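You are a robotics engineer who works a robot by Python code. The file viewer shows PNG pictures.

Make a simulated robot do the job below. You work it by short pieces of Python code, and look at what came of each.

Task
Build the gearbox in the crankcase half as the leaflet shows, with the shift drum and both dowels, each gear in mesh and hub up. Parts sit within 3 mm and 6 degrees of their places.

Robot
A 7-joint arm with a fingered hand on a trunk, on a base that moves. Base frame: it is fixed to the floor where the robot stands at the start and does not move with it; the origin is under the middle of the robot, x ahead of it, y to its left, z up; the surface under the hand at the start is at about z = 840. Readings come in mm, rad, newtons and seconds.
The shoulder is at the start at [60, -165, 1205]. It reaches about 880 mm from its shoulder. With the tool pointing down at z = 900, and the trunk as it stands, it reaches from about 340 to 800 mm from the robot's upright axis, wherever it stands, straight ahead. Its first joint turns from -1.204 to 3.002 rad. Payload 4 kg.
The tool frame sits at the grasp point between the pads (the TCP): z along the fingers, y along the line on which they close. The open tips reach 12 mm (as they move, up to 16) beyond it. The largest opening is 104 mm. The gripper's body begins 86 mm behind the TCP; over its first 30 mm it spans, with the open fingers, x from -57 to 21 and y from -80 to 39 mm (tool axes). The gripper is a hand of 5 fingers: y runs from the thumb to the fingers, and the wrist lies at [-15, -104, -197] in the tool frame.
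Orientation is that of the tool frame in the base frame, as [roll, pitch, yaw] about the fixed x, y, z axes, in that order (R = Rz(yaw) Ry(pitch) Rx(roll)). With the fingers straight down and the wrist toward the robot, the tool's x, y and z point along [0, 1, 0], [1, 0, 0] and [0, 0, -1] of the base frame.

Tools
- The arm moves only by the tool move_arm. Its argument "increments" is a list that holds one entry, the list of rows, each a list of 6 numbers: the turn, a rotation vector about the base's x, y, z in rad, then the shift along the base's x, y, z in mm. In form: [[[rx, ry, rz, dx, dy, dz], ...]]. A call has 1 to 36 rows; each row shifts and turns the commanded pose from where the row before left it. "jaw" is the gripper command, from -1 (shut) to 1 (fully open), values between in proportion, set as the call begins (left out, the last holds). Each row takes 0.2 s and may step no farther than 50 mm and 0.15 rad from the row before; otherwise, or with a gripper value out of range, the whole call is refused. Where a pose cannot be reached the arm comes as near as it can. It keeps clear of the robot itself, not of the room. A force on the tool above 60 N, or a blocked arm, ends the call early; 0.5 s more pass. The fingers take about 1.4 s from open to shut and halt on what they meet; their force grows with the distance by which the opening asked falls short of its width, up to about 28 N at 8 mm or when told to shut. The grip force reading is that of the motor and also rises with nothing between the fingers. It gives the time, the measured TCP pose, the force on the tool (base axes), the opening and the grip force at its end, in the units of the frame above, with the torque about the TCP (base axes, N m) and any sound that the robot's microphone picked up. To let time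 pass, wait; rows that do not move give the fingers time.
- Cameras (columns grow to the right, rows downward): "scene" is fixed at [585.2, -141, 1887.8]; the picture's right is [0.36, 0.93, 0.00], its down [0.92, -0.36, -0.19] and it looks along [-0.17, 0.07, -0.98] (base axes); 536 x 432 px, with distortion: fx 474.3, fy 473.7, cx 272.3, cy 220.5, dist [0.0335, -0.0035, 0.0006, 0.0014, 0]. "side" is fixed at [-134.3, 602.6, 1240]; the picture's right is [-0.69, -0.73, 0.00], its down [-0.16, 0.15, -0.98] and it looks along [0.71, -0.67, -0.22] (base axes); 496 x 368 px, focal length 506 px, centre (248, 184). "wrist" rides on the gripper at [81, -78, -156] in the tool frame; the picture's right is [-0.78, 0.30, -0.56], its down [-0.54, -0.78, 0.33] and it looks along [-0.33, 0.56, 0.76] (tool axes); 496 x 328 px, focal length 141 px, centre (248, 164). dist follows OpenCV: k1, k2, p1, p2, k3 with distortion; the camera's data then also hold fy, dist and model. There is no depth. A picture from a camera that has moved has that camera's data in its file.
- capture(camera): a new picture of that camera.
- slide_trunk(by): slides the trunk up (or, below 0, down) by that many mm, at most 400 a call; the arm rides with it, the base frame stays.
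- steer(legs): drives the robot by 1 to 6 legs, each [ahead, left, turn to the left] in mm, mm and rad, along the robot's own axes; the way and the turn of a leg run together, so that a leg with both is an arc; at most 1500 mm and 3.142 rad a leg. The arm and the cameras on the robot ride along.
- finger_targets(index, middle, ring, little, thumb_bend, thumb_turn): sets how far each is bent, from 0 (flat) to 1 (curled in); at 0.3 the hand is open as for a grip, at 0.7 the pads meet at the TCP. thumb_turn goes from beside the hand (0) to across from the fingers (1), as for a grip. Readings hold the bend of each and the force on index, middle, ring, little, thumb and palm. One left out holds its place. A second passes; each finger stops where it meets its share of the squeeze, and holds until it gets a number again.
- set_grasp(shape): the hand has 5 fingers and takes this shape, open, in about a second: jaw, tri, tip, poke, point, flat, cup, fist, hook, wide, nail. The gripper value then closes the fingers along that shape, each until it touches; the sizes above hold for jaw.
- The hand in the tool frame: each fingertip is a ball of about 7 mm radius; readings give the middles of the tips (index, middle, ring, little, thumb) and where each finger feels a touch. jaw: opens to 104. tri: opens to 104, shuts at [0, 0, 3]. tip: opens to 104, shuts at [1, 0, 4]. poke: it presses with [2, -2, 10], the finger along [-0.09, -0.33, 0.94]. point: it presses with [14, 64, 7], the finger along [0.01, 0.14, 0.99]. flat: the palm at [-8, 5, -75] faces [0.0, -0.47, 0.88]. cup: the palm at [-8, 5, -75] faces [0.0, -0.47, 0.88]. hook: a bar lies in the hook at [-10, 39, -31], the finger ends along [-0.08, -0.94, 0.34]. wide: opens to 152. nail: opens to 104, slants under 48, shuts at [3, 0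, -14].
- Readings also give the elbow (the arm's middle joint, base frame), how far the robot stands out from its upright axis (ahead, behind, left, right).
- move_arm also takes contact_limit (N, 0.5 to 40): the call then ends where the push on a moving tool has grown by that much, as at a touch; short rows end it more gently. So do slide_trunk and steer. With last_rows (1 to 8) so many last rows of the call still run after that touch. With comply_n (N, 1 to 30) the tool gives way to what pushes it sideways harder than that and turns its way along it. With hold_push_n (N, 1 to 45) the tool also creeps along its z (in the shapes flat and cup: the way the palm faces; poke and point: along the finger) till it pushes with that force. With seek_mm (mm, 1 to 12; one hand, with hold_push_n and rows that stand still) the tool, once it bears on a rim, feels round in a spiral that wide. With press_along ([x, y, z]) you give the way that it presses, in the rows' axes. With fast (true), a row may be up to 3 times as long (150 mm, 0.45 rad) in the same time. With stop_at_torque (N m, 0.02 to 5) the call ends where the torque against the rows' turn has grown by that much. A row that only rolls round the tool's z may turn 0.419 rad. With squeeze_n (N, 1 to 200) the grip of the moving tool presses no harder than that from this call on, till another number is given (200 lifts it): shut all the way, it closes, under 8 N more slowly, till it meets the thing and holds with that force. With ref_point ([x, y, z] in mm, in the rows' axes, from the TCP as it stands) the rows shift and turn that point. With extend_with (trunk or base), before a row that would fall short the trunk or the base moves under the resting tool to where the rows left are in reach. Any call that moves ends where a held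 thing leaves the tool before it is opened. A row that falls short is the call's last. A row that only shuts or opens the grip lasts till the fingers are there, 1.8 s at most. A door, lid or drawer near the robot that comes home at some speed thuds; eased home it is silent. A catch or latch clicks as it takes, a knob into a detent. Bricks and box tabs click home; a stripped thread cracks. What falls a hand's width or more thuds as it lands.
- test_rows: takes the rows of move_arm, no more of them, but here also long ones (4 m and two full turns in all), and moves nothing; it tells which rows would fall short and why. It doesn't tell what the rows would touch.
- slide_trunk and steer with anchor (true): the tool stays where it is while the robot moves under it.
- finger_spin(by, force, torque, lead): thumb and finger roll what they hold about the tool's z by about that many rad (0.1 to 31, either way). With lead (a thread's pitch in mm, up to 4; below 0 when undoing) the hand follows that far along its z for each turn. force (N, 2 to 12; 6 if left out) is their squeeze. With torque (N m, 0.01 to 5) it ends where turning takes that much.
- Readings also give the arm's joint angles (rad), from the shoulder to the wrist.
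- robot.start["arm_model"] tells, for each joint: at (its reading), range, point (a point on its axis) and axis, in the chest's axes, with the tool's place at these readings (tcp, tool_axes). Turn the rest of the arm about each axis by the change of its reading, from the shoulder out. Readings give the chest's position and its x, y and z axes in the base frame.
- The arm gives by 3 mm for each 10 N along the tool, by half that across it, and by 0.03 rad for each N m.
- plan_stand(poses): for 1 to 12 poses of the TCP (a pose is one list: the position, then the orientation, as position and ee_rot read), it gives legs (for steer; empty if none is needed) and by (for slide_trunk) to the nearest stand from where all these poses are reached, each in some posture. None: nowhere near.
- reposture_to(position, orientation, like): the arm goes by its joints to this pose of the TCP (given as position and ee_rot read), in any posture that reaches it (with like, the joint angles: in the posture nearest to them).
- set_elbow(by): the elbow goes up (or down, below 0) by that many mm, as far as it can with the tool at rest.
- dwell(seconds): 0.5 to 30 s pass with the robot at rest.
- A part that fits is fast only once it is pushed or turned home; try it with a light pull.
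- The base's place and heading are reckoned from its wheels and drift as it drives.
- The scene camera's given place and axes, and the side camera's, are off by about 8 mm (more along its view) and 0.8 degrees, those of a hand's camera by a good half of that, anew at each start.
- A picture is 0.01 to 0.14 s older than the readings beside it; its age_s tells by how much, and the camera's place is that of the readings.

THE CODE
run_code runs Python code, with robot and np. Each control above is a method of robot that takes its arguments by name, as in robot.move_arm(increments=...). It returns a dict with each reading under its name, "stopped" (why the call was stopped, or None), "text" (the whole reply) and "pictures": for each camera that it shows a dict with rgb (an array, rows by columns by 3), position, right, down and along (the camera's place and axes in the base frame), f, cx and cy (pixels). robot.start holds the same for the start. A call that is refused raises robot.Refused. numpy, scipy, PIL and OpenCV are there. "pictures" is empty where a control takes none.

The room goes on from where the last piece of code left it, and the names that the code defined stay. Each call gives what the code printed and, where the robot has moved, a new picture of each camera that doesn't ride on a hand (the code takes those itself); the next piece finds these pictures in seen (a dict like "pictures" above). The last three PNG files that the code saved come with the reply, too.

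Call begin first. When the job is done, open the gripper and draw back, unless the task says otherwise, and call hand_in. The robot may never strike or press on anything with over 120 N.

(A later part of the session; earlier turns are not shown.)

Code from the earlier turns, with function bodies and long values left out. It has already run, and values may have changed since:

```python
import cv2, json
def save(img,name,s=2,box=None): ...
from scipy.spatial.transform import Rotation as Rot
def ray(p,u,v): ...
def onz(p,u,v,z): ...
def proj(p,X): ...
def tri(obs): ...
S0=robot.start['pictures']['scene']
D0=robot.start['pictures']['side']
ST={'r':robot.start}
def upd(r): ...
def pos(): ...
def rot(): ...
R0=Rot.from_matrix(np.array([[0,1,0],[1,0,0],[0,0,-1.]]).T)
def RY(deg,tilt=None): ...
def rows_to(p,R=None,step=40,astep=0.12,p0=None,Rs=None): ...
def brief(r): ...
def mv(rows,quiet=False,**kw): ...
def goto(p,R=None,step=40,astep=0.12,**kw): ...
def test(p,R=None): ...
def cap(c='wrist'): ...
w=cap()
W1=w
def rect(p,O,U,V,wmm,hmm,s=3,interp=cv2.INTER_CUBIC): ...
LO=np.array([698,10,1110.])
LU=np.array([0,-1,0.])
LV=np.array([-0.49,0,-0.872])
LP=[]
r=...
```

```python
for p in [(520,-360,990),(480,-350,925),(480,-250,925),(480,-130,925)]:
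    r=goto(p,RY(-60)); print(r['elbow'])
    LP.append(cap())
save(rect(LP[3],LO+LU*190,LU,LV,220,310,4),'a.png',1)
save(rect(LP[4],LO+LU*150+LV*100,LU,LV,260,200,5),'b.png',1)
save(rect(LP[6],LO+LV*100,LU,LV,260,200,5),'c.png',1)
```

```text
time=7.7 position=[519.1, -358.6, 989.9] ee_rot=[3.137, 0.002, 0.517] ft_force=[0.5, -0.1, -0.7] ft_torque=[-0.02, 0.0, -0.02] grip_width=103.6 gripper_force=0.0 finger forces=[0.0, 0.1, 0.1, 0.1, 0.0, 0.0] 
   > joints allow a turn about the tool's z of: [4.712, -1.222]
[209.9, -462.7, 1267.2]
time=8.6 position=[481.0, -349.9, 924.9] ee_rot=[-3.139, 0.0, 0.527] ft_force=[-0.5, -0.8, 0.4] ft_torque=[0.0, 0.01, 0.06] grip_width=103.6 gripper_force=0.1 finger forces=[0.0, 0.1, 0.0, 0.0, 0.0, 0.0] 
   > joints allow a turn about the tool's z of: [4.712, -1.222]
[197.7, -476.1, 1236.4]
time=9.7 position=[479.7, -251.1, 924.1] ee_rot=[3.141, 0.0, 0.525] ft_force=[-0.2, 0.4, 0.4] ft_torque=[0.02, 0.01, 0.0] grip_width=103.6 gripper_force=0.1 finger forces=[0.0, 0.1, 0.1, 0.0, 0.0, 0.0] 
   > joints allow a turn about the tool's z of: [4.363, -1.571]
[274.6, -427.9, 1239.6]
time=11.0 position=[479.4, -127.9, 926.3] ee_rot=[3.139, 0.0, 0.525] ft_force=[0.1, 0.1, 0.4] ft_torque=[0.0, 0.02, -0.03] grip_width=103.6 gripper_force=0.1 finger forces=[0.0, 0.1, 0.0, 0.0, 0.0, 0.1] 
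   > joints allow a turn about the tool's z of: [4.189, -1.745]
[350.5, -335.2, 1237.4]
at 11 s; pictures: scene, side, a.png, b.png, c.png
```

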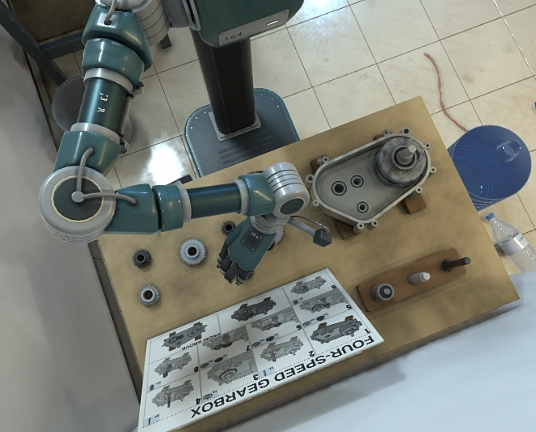

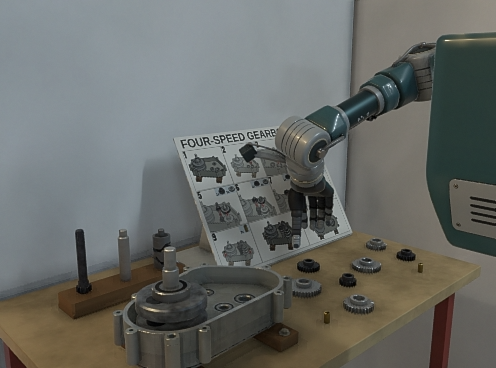

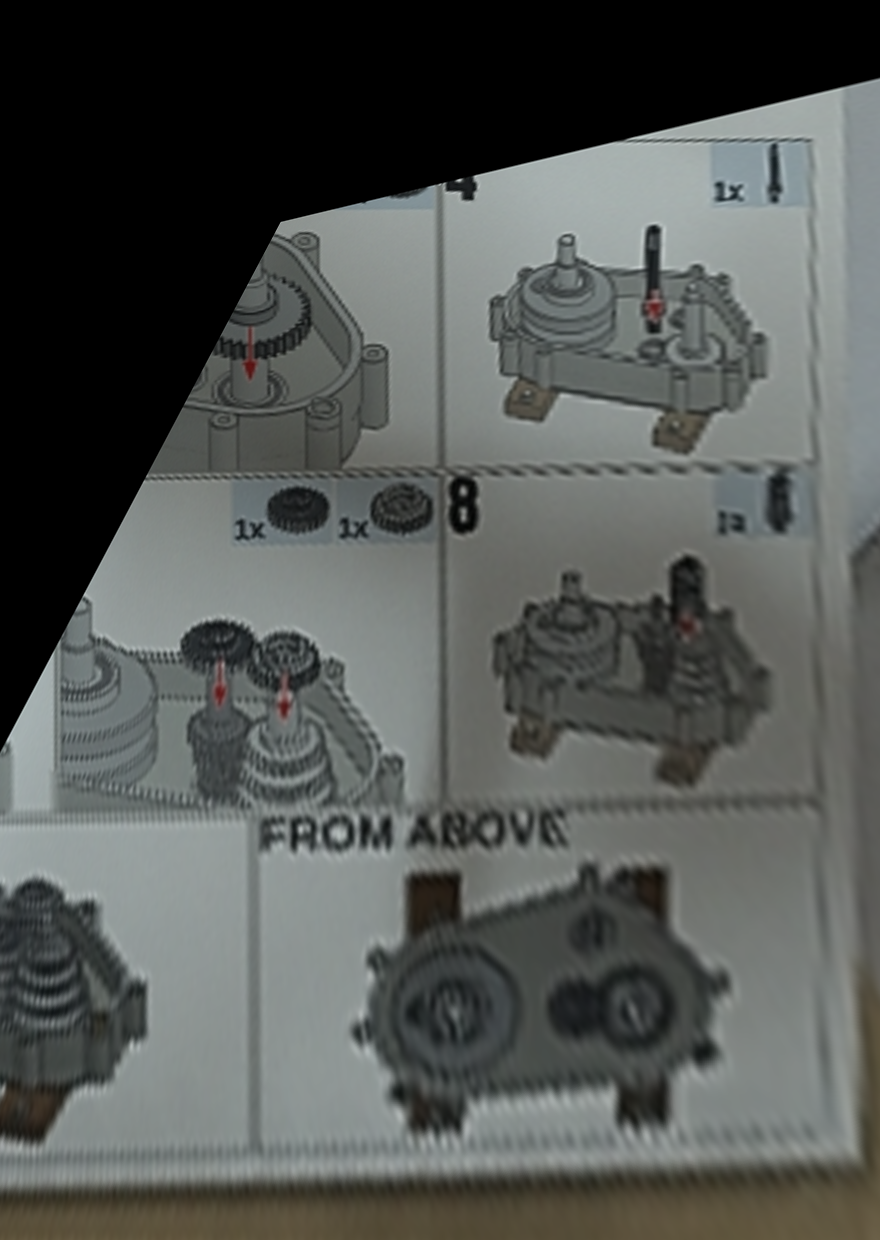

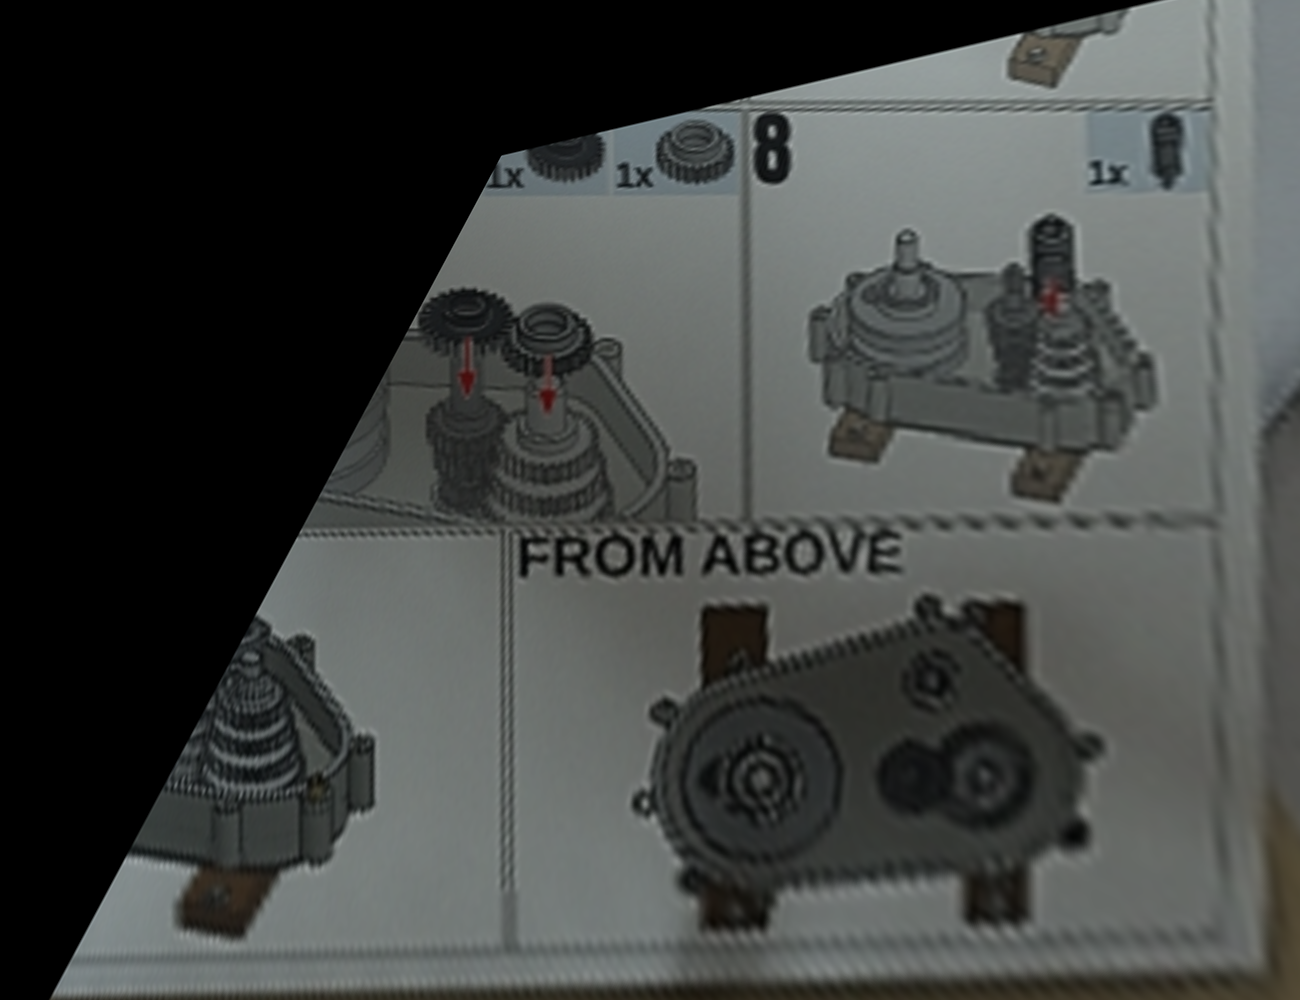

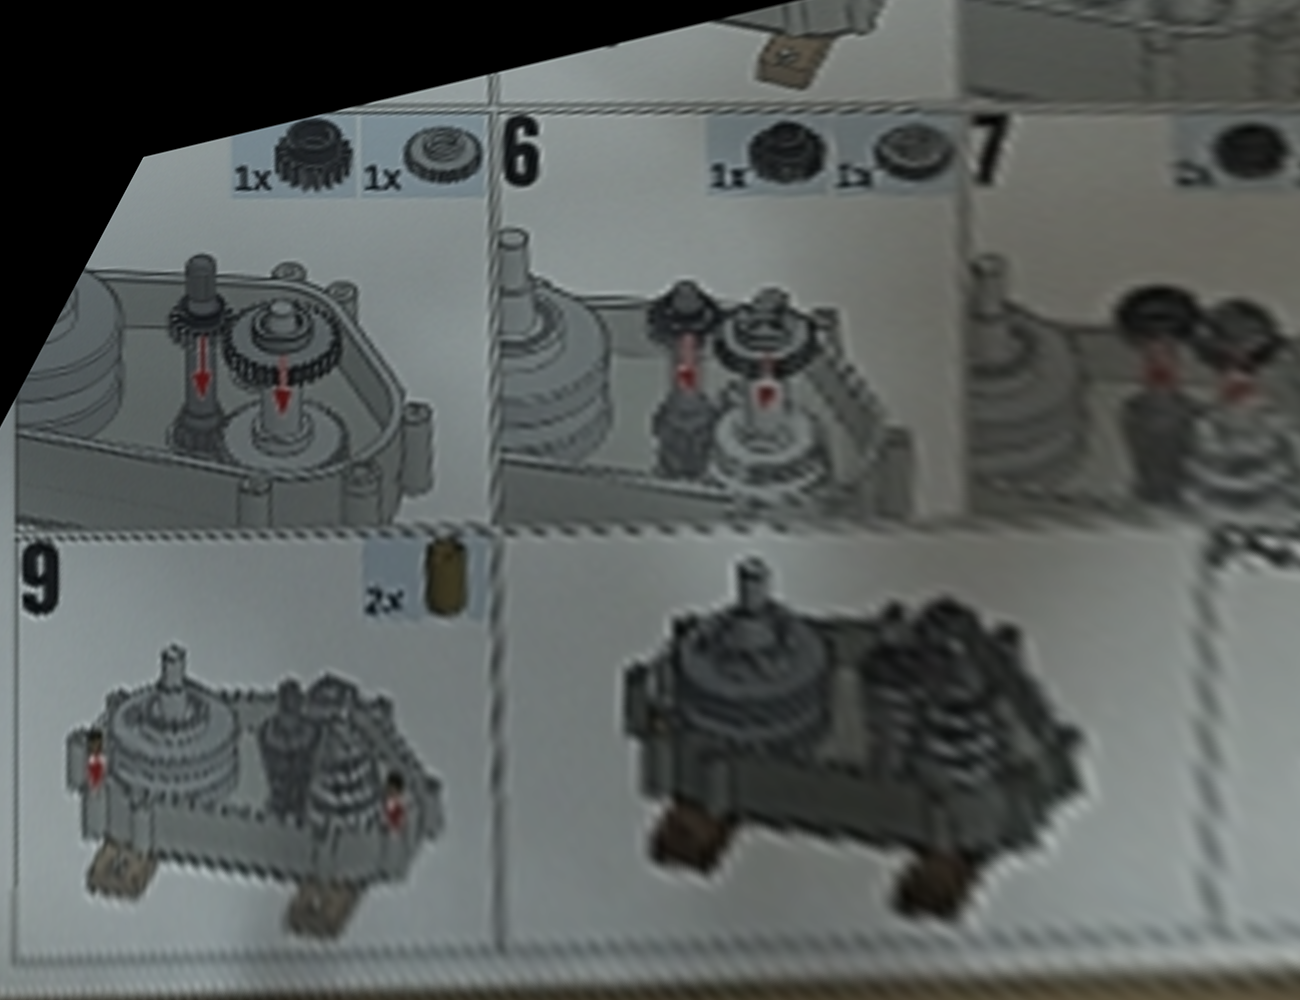

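```python
VIEWS=[]
def view(tag=''):
    p=cap(); p=dict(p); p['tcp']=pos(); p['R']=rot(); p['tag']=tag; VIEWS.append(p); return p
goto((420,-130,1000),RY(-60),quiet=True)
for p,y in [((420,-200,950),-60),((380,-200,950),-30),((380,-250,950),0),((380,-330,950),0),((380,-130,950),0),((380,-130,960),30),((380,-250,950),30)]:
    r=goto(p,RY(y)); print(r['elbow']); view()
ims=[v['rgb'] for v in VIEWS]
save(np.vstack([np.hstack(ims[0:2]),np.hstack(ims[2:4])]),'a.png',1.5)
save(np.vstack([np.hstack(ims[4:6]),np.hstack([ims[6],LP[6]['rgb']])]),'b.png',1.5)
```

```text
time=13.2 position=[419.6, -199.1, 947.3] ee_rot=[-3.137, 0.002, 0.519] ft_force=[-1.1, -0.4, 0.6] ft_torque=[0.0, -0.01, -0.02] grip_width=103.6 gripper_force=0.1 finger forces=[0.0, 0.0, 0.0, 0.1, 0.0, 0.0] 
   > joints allow a turn about the tool's z of: [4.189, -1.745]
[295.2, -402.3, 1273.7]
time=14.3 position=[390.3, -201.0, 949.7] ee_rot=[-3.139, 0.001, 0.947] ft_force=[0.3, 0.4, 0.3] ft_torque=[-0.01, -0.02, -0.02] grip_width=103.6 gripper_force=0.0 finger forces=[0.1, 0.0, 0.0, 0.1, 0.1, 0.1] 
   > out of reach, approached as far as the arm can: row 5 (row 5: joint 4 at its end (1 is at the shoulder); short by 10.0 mm and 0.105 rad)
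   > joints allow a turn about the tool's z of: [4.712, 0.0]
[244.2, -444.7, 1259.4]
time=14.8 position=[389.0, -203.3, 948.5] ee_rot=[-3.136, 0.004, 0.966] ft_force=[0.1, 0.3, -0.2] ft_torque=[0.04, -0.01, -0.01] grip_width=103.6 gripper_force=0.1 finger forces=[0.1, 0.1, 0.1, 0.0, 0.0, 0.0] 
   > out of reach, approached as far as the arm can: row 1 (row 1: joint 4 at its end (1 is at the shoulder); short by 7.0 mm and 0.087 rad)
   > joints allow a turn about the tool's z of: [4.712, 0.0]
[241.0, -446.1, 1256.8]
time=15.5 position=[393.2, -214.1, 949.8] ee_rot=[-3.133, 0.005, 1.017] ft_force=[-0.6, 0.8, -0.6] ft_torque=[-0.04, -0.05, 0.03] grip_width=103.6 gripper_force=0.0 finger forces=[0.0, 0.0, 0.1, 0.0, 0.1, 0.0] 
   > out of reach, approached as far as the arm can: row 1 (row 1: joint 4 at its end (1 is at the shoulder); short by 11.0 mm and 0.052 rad)
   > joints allow a turn about the tool's z of: [4.712, 0.0]
[221.3, -460.6, 1248.2]
time=16.0 position=[392.9, -209.4, 949.8] ee_rot=[-3.134, 0.006, 1.042] ft_force=[-0.2, -0.5, 1.1] ft_torque=[-0.01, -0.01, -0.04] grip_width=103.6 gripper_force=0.1 finger forces=[0.0, 0.0, 0.1, 0.0, 0.1, 0.0] 
   > out of reach, approached as far as the arm can: row 1 (row 1: joint 4 at its end (1 is at the shoulder); short by 13.0 mm and 0.087 rad)
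   > joints allow a turn about the tool's z of: [4.887, 0.0]
[221.4, -458.5, 1247.1]
time=16.6 position=[395.0, -204.5, 949.9] ee_rot=[-3.135, 0.006, 1.105] ft_force=[0.1, -0.2, -0.5] ft_torque=[-0.03, 0.04, 0.0] grip_width=103.6 gripper_force=0.0 finger forces=[0.0, 0.1, 0.0, 0.0, 0.0, 0.0] 
   > out of reach, approached as far as the arm can: row 1 (row 1: joint 4 at its end (1 is at the shoulder); short by 5.0 mm and 0.052 rad)
   > joints allow a turn about the tool's z of: [4.887, 0.0]
[217.3, -462.4, 1249.0]
time=17.3 position=[395.2, -207.8, 948.4] ee_rot=[-3.122, 0.013, 1.158] ft_force=[0.8, -0.5, 0.5] ft_torque=[0.03, 0.01, -0.03] grip_width=103.6 gripper_force=0.1 finger forces=[0.1, 0.1, 0.0, 0.0, 0.0, 0.1] 
   > out of reach, approached as far as the arm can: row 1 (row 1: joint 4 at its end (1 is at the shoulder); short by 3.0 mm and 0.052 rad)
   > joints allow a turn about the tool's z of: [4.887, -1.047]
[211.5, -469.8, 1242.3]
at 17 s; pictures: scene, side, a.png, b.png
```

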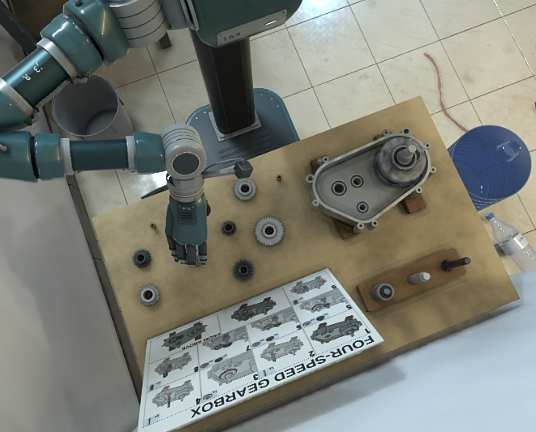

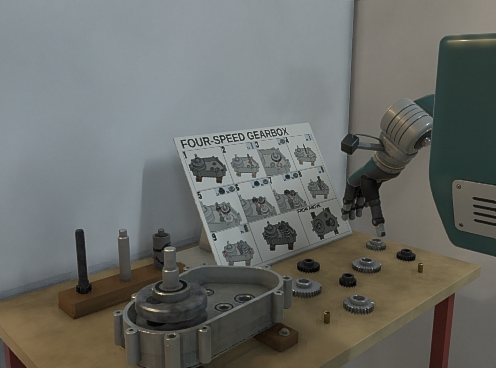

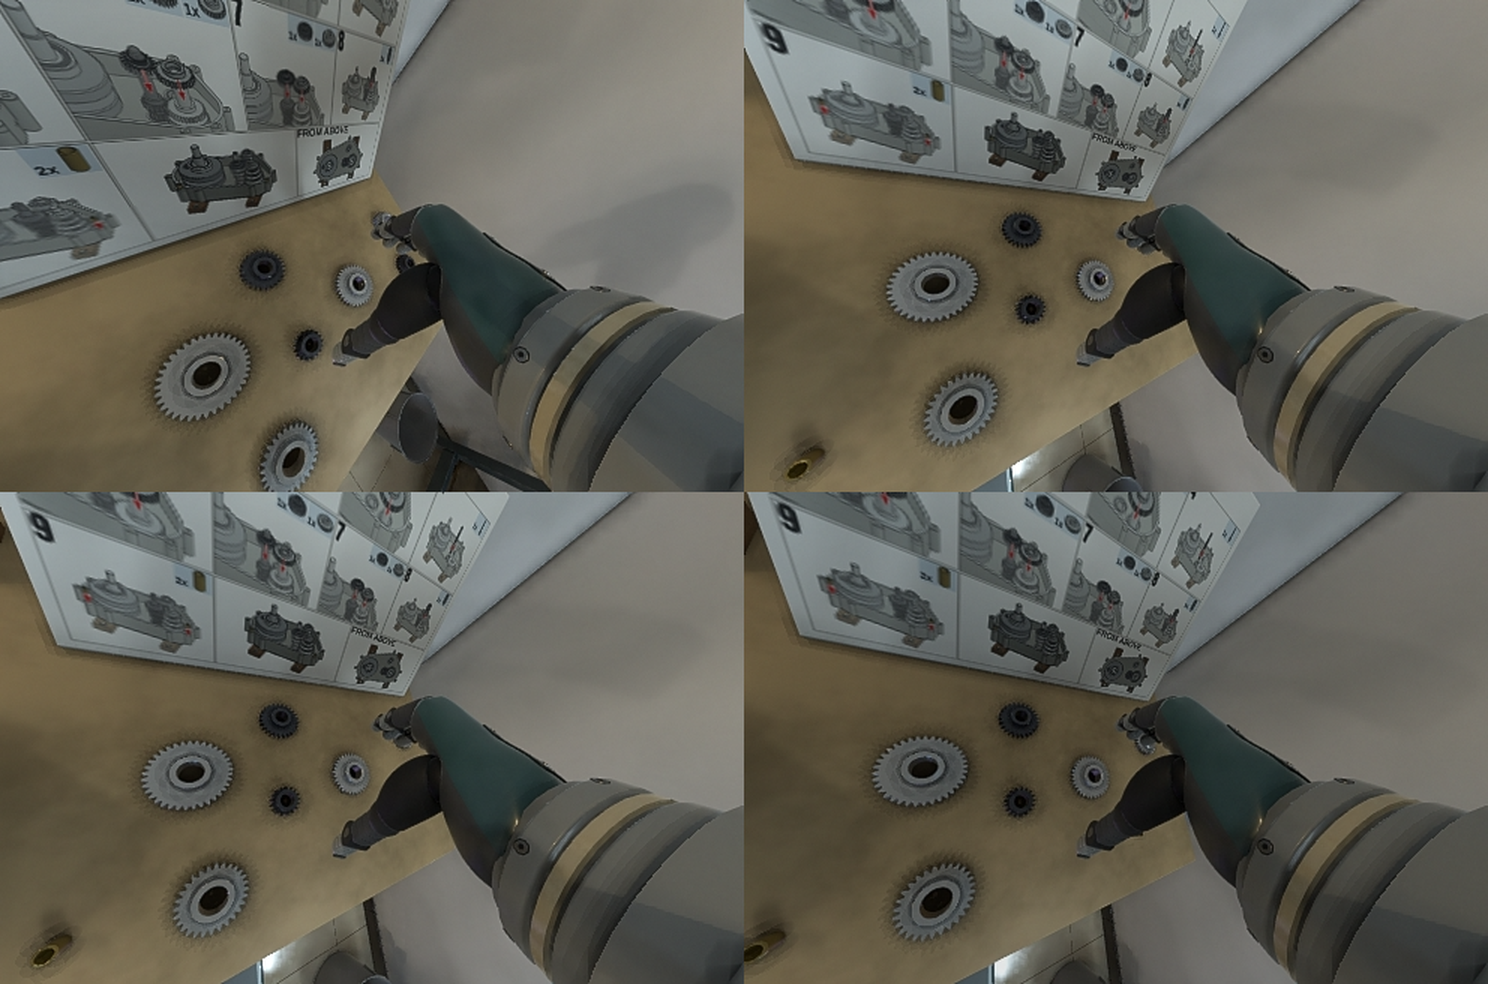

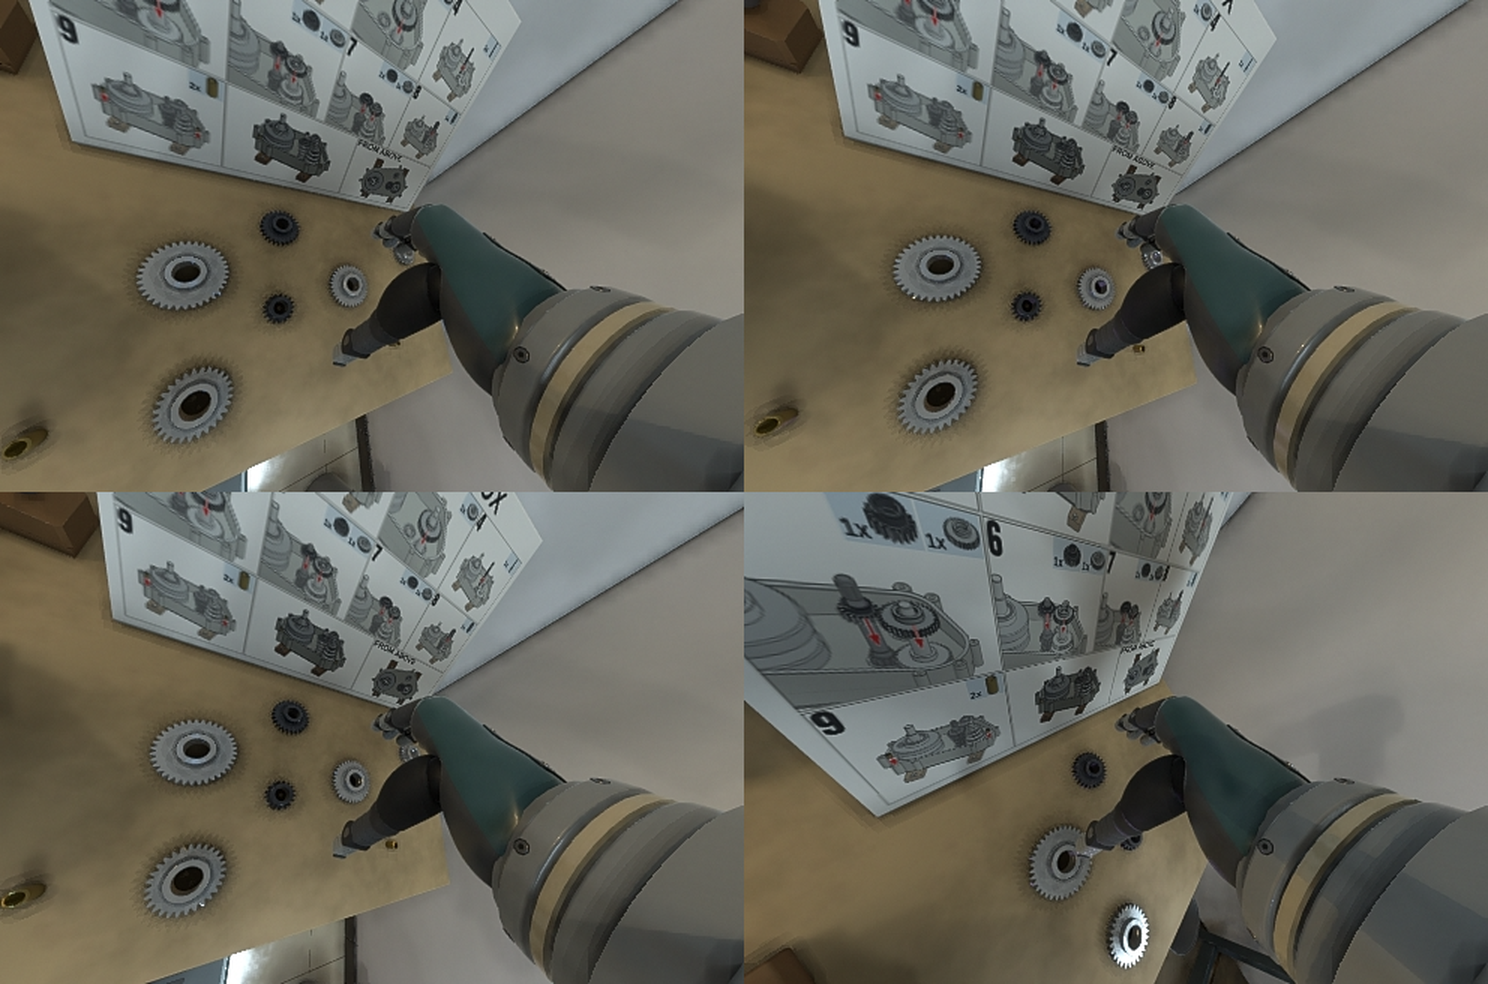

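```python
r=upd(robot.slide_trunk(by=110)); brief(r); print(r['chest position'],r['elbow'])
def safe(p,R,**kw):
    rows=rows_to(p,R,**{k:v for k,v in kw.items() if k in('step','astep')})
    t=robot.test_rows(increments=[rows[:36]])['text']
    if not t.startswith('every row'):
        print('NOT REACHABLE',p,t); return None
    return goto(p,R,**kw)
VIEWS=VIEWS[:2]+VIEWS[6:7]
for p,y in [((430,-230,950),0),((430,-330,940),0),((420,-130,940),0),((420,-130,950),30),((420,-260,940),30),((420,-300,940),60),((380,-350,930),-30),((400,-380,930),-60)]:
    r=safe(p,RY(y),quiet=True)
    if r: print(r['position'],r['elbow']); view()
ims=[v['rgb'] for v in VIEWS[3:]]
while len(ims)<8: ims.append(ims[0]*0)
save(np.vstack([np.hstack(ims[0:2]),np.hstack(ims[2:4])]),'a.png',1.5)
save(np.vstack([np.hstack(ims[4:6]),np.hstack(ims[6:8])]),'b.png',1.5)
```

```text
time=19.3 position=[395.7, -207.4, 1057.6] ee_rot=[-3.122, 0.012, 1.158] ft_force=[-0.4, 0.5, 0.1] ft_torque=[-0.05, -0.03, 0.05] grip_width=103.6 gripper_force=0.2 finger forces=[0.1, 0.0, 0.0, 0.0, 0.1, 0.0] 
[3.6, -4.5, 1316.0] [210.1, -469.7, 1348.2]
[427.6, -229.9, 950.7] [175.1, -486.4, 1299.0]
[433.6, -331.4, 939.4] [105.5, -503.4, 1299.0]
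[418.7, -126.7, 941.4] [269.0, -430.8, 1264.2]
[421.5, -131.8, 949.5] [227.4, -461.4, 1288.1]
[418.0, -261.1, 939.0] [121.1, -501.5, 1298.6]
NOT REACHABLE (420, -300, 940) would fall short: row 2, 3, 4, 5 (row 2: joint 3, 7 at its end (1 is at the shoulder); short by 7.0 mm and 0.087 rad; another posture of the arm reaches the last pose; with extend_with the robot looks for a place from which the rows are in reach)
fingertips at the last pose, as now bent (base frame): [[445.0, -246.0, 938.0], [460.0, -253.0, 937.0], [475.0, -262.0, 941.0], [487.0, -271.0, 960.0], [391.0, -350.0, 939.0]]
[381.1, -348.2, 930.6] [95.1, -505.5, 1294.9]
[400.5, -380.7, 929.7] [142.7, -495.2, 1290.5]
at 30 s; pictures: scene, side, a.png, b.png
```

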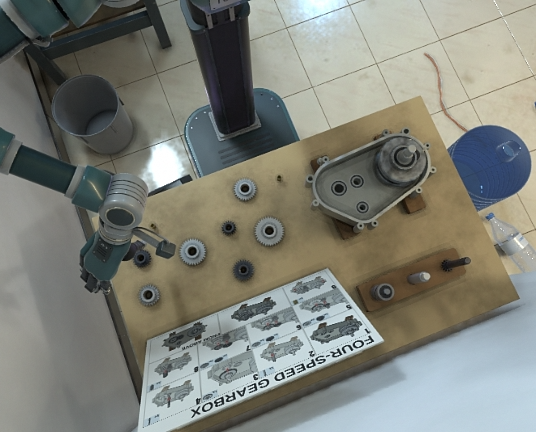

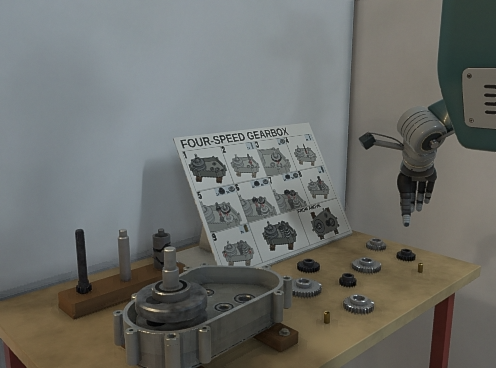

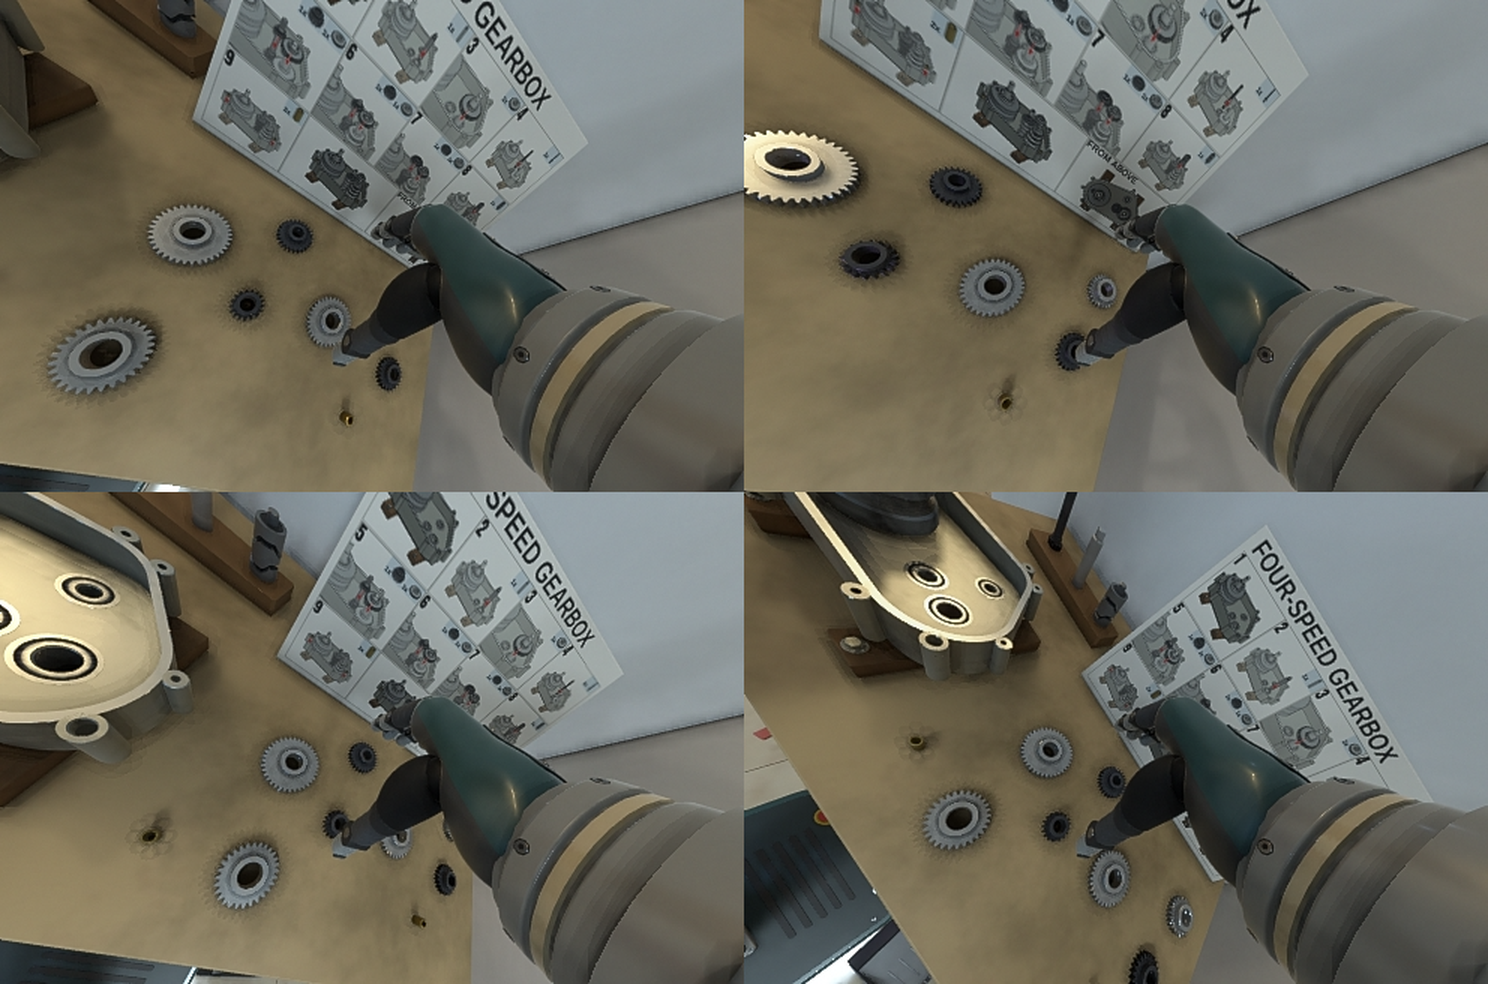

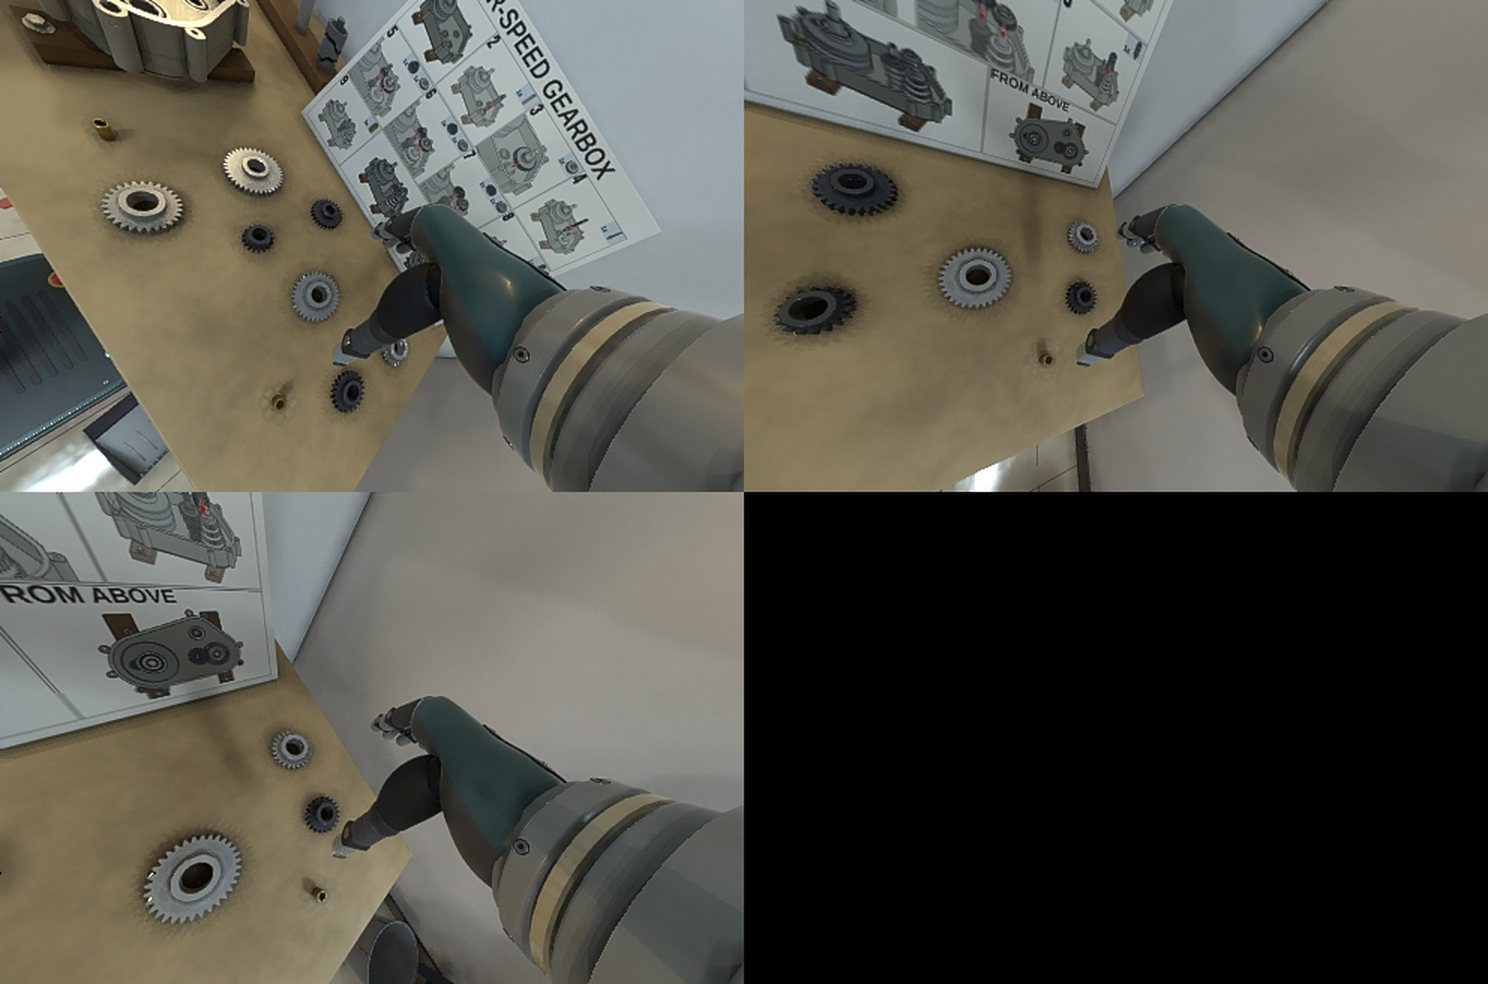

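```python
n0=len(VIEWS)
safe((420,-200,1000),RY(-40),quiet=True)
for p,y in [((400,-40,960),-60),((440,-10,960),-20),((450,10,960),20),((440,90,1000),0),((470,150,1040),30),((520,110,1000),-30),((580,150,1030),-60),((600,160,1030),0)]:
    if pos()[2]<p[2]-20: safe((pos()[0],pos()[1],p[2]),rot(),quiet=True)
    if p==(520,110,1000): safe((520,110,1040),RY(y),quiet=True)
    r=safe(p,RY(y),quiet=True)
    if r: print(r['position'],r['elbow']); view()
ims=[v['rgb'] for v in VIEWS[n0:]]
while len(ims)<8: ims.append(ims[0]*0)
save(np.vstack([np.hstack(ims[0:2]),np.hstack(ims[2:4])]),'a.png',1.5)
save(np.vstack([np.hstack(ims[4:6]),np.hstack(ims[6:8])]),'b.png',1.5)
```

```text
[398.3, -39.0, 960.9] [388.0, -244.7, 1283.6]
[438.8, -9.7, 959.5] [388.2, -250.5, 1327.8]
[447.5, 8.9, 960.7] [370.5, -307.0, 1332.4]
[439.9, 90.6, 1002.3] [397.2, -204.3, 1339.0]
[469.5, 150.3, 1039.6] [394.9, -206.1, 1365.7]
[518.4, 111.6, 999.2] [402.0, -141.9, 1320.2]
[582.0, 151.5, 1029.2] [381.4, -52.4, 1279.4]
[599.5, 159.8, 1030.9] [397.6, -158.0, 1269.4]
at 49 s; pictures: scene, side, a.png, b.png
```

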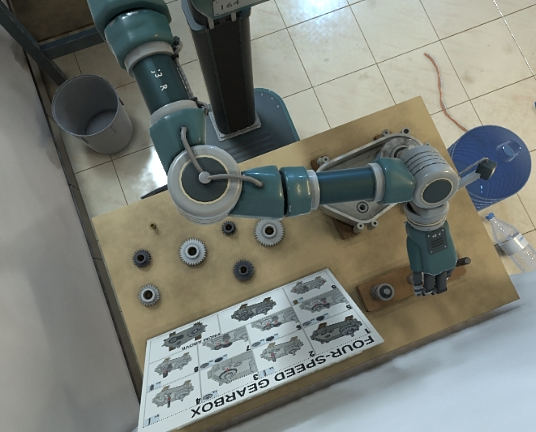

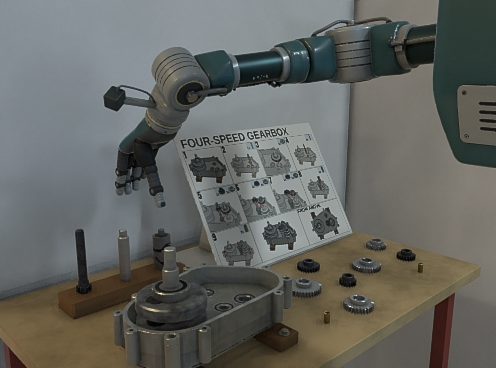

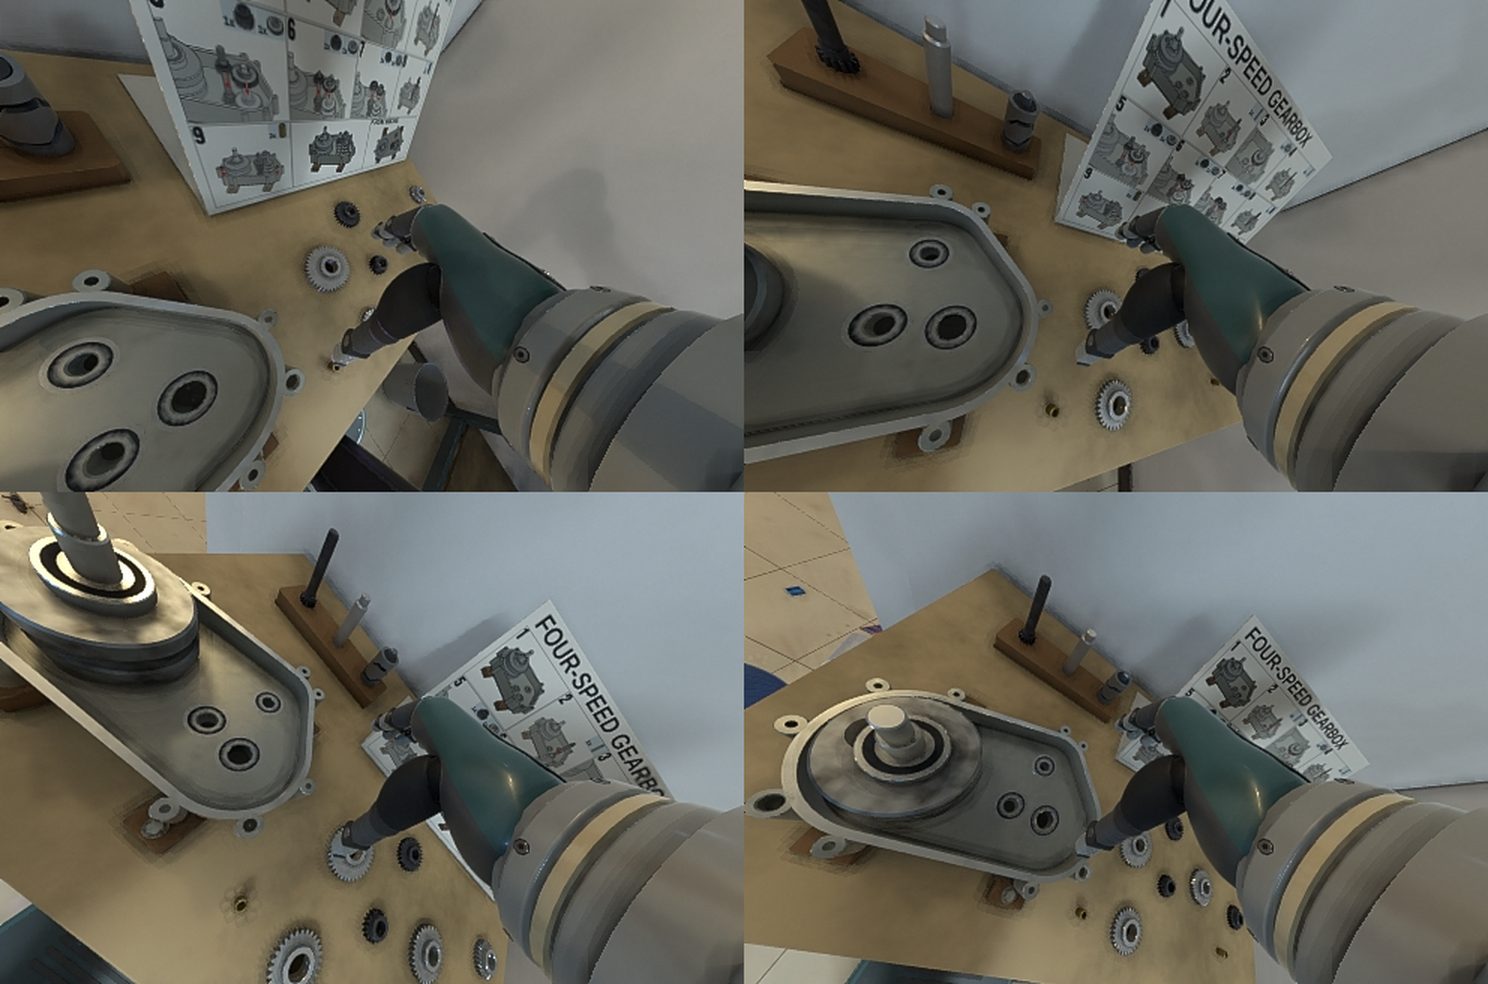

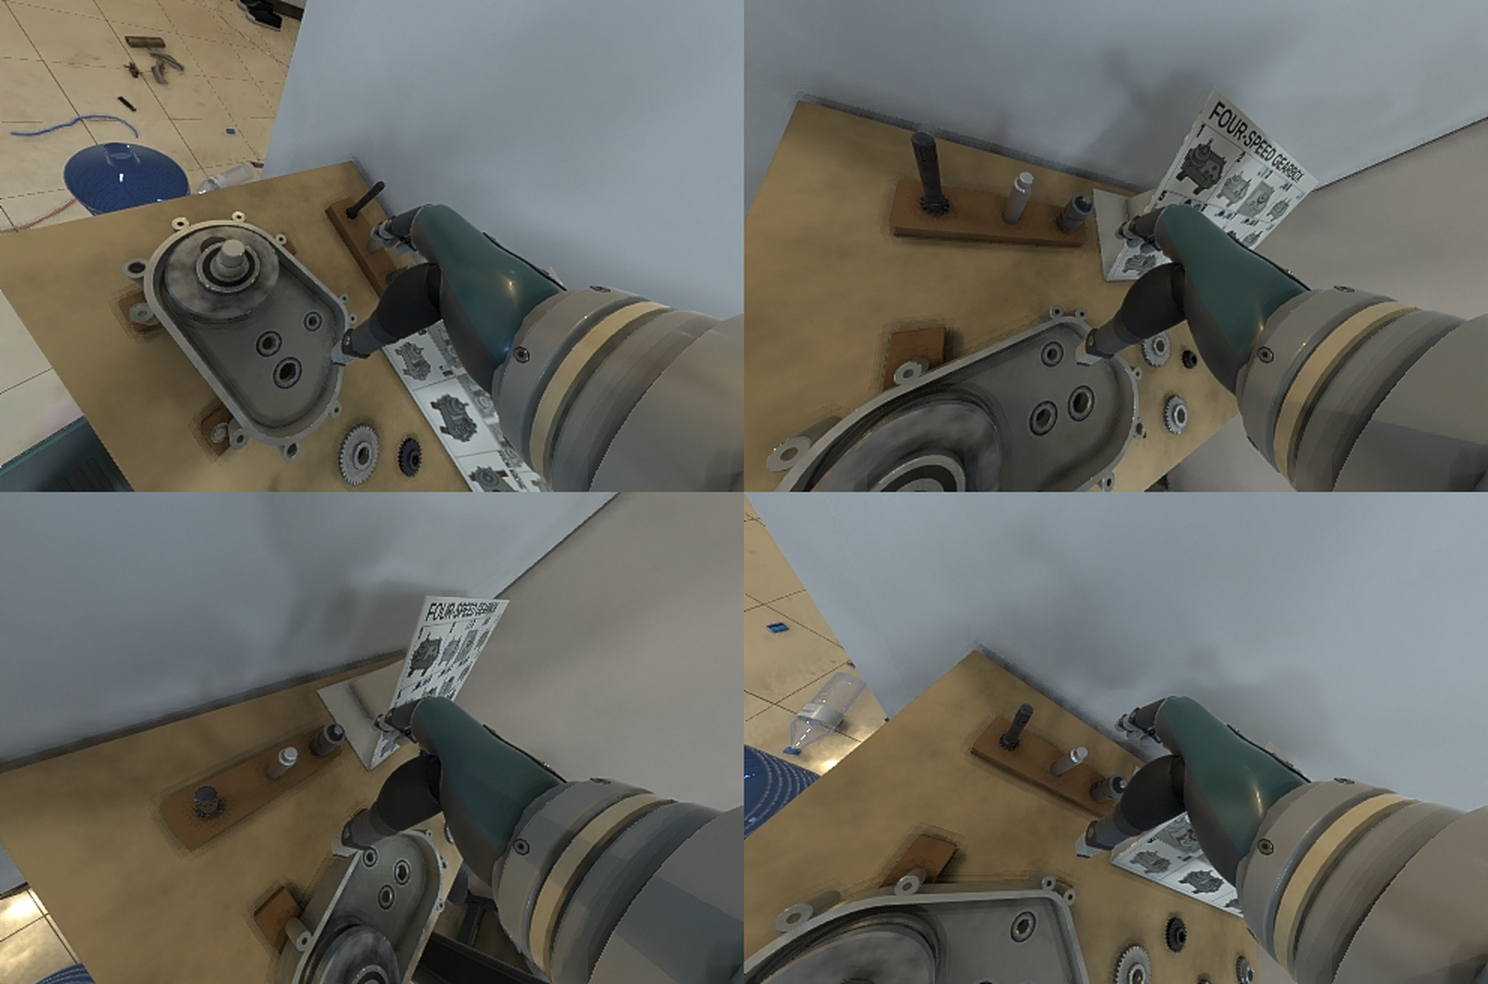

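```python
from scipy.optimize import least_squares
M={3:((0,0),dict(g2=(191,231),g4=(297,233),g3=(247,303),g1=(104,353),g5=(333,320),g6=(392,374),dB=(348,420),lTR=(587,141))),
4:((744,0),dict(g2=(788,158),g4=(957,181),g3=(866,256),g5=(995,285),g7=(1106,290),dB=(1005,404),lTR=(1308,76))),
5:((0,492),dict(b1=(53,660),b3=(87,591),dh1=(82,727),g2=(294,762),g4=(365,757),g1=(251,874),dA=(149,836),g6=(449,880),lTR=(623,675),k1=(175,679),k2=(162,568),k3=(127,538))),
6:((744,492),dict(b1=(948,610),b2=(926,576),b3=(990,587),dh1=(934,640),g2=(1049,750),g1=(960,820),g3=(1057,827),g4=(1113,781),g5=(1114,879),g7=(1186,918),dA=(915,741),lTL=(1266,525),k1=(1004,644),k0=(855,590))),
7:((0,0),dict(g2=(256,167),g1=(143,202),g3=(257,235),g4=(329,212),g5=(319,295),g6=(351,394),dB=(279,404),dA=(100,123),lTR=(661,231))),
8:((744,0),dict(g4=(852,181),g3=(813,309),g5=(977,276),g7=(1086,235),g6=(1084,297),dB=(1046,360))),
9:((0,492),dict(g5=(197,877),g7=(295,747),g6=(325,814),dB=(322,896))),
10:((0,0),dict(b1=(187,398),b2=(103,459),b3=(82,364),g2=(331,267),g4=(350,213),dh1=(294,380),k1=(268,317),k2=(91,281))),
11:((744,0),dict(b1=(951,327),b2=(878,326),b3=(929,254),dh1=(1022,377),g1=(1119,406),dA=(1053,411),k1=(1044,308),k2=(982,209),k3=(940,191),k0=(934,436),sh2=(934,21),drum=(1025,94))),
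12:((0,492),dict(b1=(239,753),b2=(207,720),b3=(268,702),dh1=(249,826),dA=(241,905),g1=(298,965),g3=(376,929),g4=(414,854),sh1=(333,531),sh2=(365,596),drum=(393,650),lTL=(551,600),k0=(164,809))),
13:((744,492),dict(b1=(1044,820),b2=(1011,805),b3=(1044,766),dh2=(768,802),crank=(886,716),g1=(1130,934),sh1=(1046,579),sh2=(1091,632),drum=(1126,674),lTL=(1255,615))),
14:((0,0),dict(b1=(288,373),b2=(269,343),b3=(313,321),dh1=(291,451),dh2=(136,268),crank=(232,249),sh1=(382,184),g2=(364,455))),
15:((744,0),dict(b1=(1081,403),b2=(1043,418),b3=(1053,354),dh1=(1140,428),sh1=(923,138),sh2=(1026,177),drum=(1087,199),lTL=(1215,89))),
16:((0,492),dict(b1=(402,872),b2=(386,897),b3=(370,857),sh1=(206,795),sh2=(290,753),drum=(337,731),lTL=(427,596),lTR=(508,600))),
17:((744,492),dict(sh1=(1026,709),sh2=(1081,752),drum=(1120,782),b3=(1023,926)))}
OBS={}
for i,(o,d) in M.items():
    for k,(u,v) in d.items(): OBS[(i,k)]=np.array([(u-o[0])/1.5,(v-o[1])/1.5])-0.5+0.33
# nominal hand-eye from the given data
he=[]
for v in VIEWS:
    Rc=np.array([v['right'],v['down'],v['along']]).T
    he.append(np.r_[v['R'].inv().apply(v['position']-v['tcp']),(v['R'].inv()*Rot.from_matrix(Rc)).as_rotvec()])
he=np.array(he); np.set_printoptions(precision=3); print(he.mean(0),he.std(0))
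HE0=he.mean(0)
def camof(v,hx,dv=None,f=None,c=(0,0)):
    R=v['R'];t=v['tcp']
    if dv is not None: R=Rot.from_rotvec(dv[3:])*R; t=t+dv[:3]
    Rc=(R*Rot.from_rotvec(hx[3:6])*Rot.from_rotvec(HE0[3:])).as_matrix()
    return dict(position=t+R.apply(HE0[:3]+hx[:3]),right=Rc[:,0],down=Rc[:,1],along=Rc[:,2],f=f or v['f'],cx=v['cx']+c[0],cy=v['cy']+c[1],rgb=v['rgb'])
def BA(OBS,P0,sig=0.5,sp=0.8,sr=0.003,fitf=False):
    names=sorted({k for _,k in OBS}); vs=sorted({i for i,_ in OBS})
    byv={i:[k for (j,k) in OBS if j==i] for i in vs}
    def unpack(x):
        return x[:9],{i:x[9+6*n:15+6*n] for n,i in enumerate(vs)},{k:x[9+6*len(vs)+3*n:][:3] for n,k in enumerate(names)}
    def res(x):
        hx,dv,P=unpack(x); out=[]
        for i in vs:
            c=camof(VIEWS[i],hx,dv[i],140.6+hx[6],hx[7:9])
            out.append(((proj(c,[P[k] for k in byv[i]]).reshape(-1,2)-np.array([OBS[(i,k)] for k in byv[i]]))/sig).ravel())
        for i in vs: out.append(dv[i]/np.array([sp]*3+[sr]*3))
        out.append(hx/np.array([5,5,5,.01,.01,.01,1 if fitf else 1e-3,.5,.5]))
        return np.concatenate(out)
    x0=np.r_[np.zeros(9+6*len(vs)),np.concatenate([P0[k] for k in names])]
    s=least_squares(res,x0,loss='soft_l1',x_scale='jac')
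    r=res(s.x)[:2*len(OBS)]*sig
    print('rms px',r.std(),'max',abs(r).max())
    cov=np.linalg.inv(s.jac.T@s.jac); print('hx sd',np.sqrt(np.diag(cov))[:9])
    return unpack(s.x)
names=sorted({k for _,k in OBS})
P0={k:tri([(VIEWS[i],*OBS[(i,kk)]) for (i,kk) in OBS if kk==k])[0] for k in names}
HX,DV,P=BA(OBS,P0)
print(HX)
np.set_printoptions(precision=1)
for k in P: print(k,P[k])
for i in DV: print(i,DV[i][:3],DV[i][3:]*1000)
```

```text
[  81.462  -77.893 -157.363   -0.672    0.672    2.507] [0.85  0.928 0.668 0.002 0.002 0.001]
rms px 0.40296661519788224 max 1.328678844702921
hx sd [0.932 0.973 4.988 0.003 0.003 0.002 0.001 0.393 0.367]
[-3.738 -0.67  -0.142 -0.007  0.001  0.012 -0.     0.063  0.097]
b1 [401.7  99.7 888.3]
b2 [401.9 142.3 887.3]
b3 [459.6 129.9 888.3]
crank [ 401.   234.7 1005. ]
dA [323.2  -8.5 852.7]
dB [ 322.4 -312.5  851.7]
dh1 [365.4  43.  917.8]
dh2 [342.2 278.2 914. ]
drum [641.4  94.6 941.7]
g1 [318.7 -92.  851.9]
g2 [428.5 -75.  853.4]
g3 [ 387.6 -157.   848.5]
g4 [ 488.7 -159.5  851. ]
g5 [ 408.9 -250.4  853.5]
g6 [ 381.3 -360.9  849. ]
g7 [ 463.1 -370.3  854.4]
k0 [338.4  90.  918. ]
k1 [419.4  33.8 916.5]
k2 [499.6 102.5 916.3]
k3 [508.3 134.8 911.9]
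lTL [ 701.9   14.  1103. ]
lTR [ 703.9 -405.2 1102.1]
sh1 [640.1 252.  977.9]
sh2 [641.3 173.1 959.2]
3 [ 0.  -1.1  0. ] [ 0.5  0.8 -4.2]
4 [-0.1  0.1 -0.7] [-3.9 -1.3  1.6]
5 [-0.4  0.1  0.3] [ 1.3  2.5 -0.8]
6 [-0.6  0.3 -0. ] [-0.3 -0.4  0.3]
7 [-0.4  0.2 -0.4] [ 0.3 -1.6 -1.1]
8 [ 0.7 -0.1  0.1] [-0.2  0.5  0.4]
9 [ 0.3 -0.1 -0. ] [-0.3 -0.5 -1. ]
10 [-0.4  0.3  0.2] [-0.6 -0.6  0.4]
11 [ 0.2 -0.   0.5] [ 0.7 -0.1  4.4]
12 [ 1.2 -0.3  0.4] [ 0.   3.9 -3.5]
13 [ 0.9  0.1 -0.5] [ 0.6 -0.4  1.7]
14 [ 0.2  0.4 -0.5] [1.6 0.8 0.8]
15 [-0.2 -0.3 -0.1] [-1.3 -0.7  0.6]
16 [0.  0.6 0.4] [-1.  -0.9 -1. ]
17 [-0.9 -0.8  0.3] [-1.5  0.9  0.1]
at 49 s; pictures: none, as the robot has not moved
```

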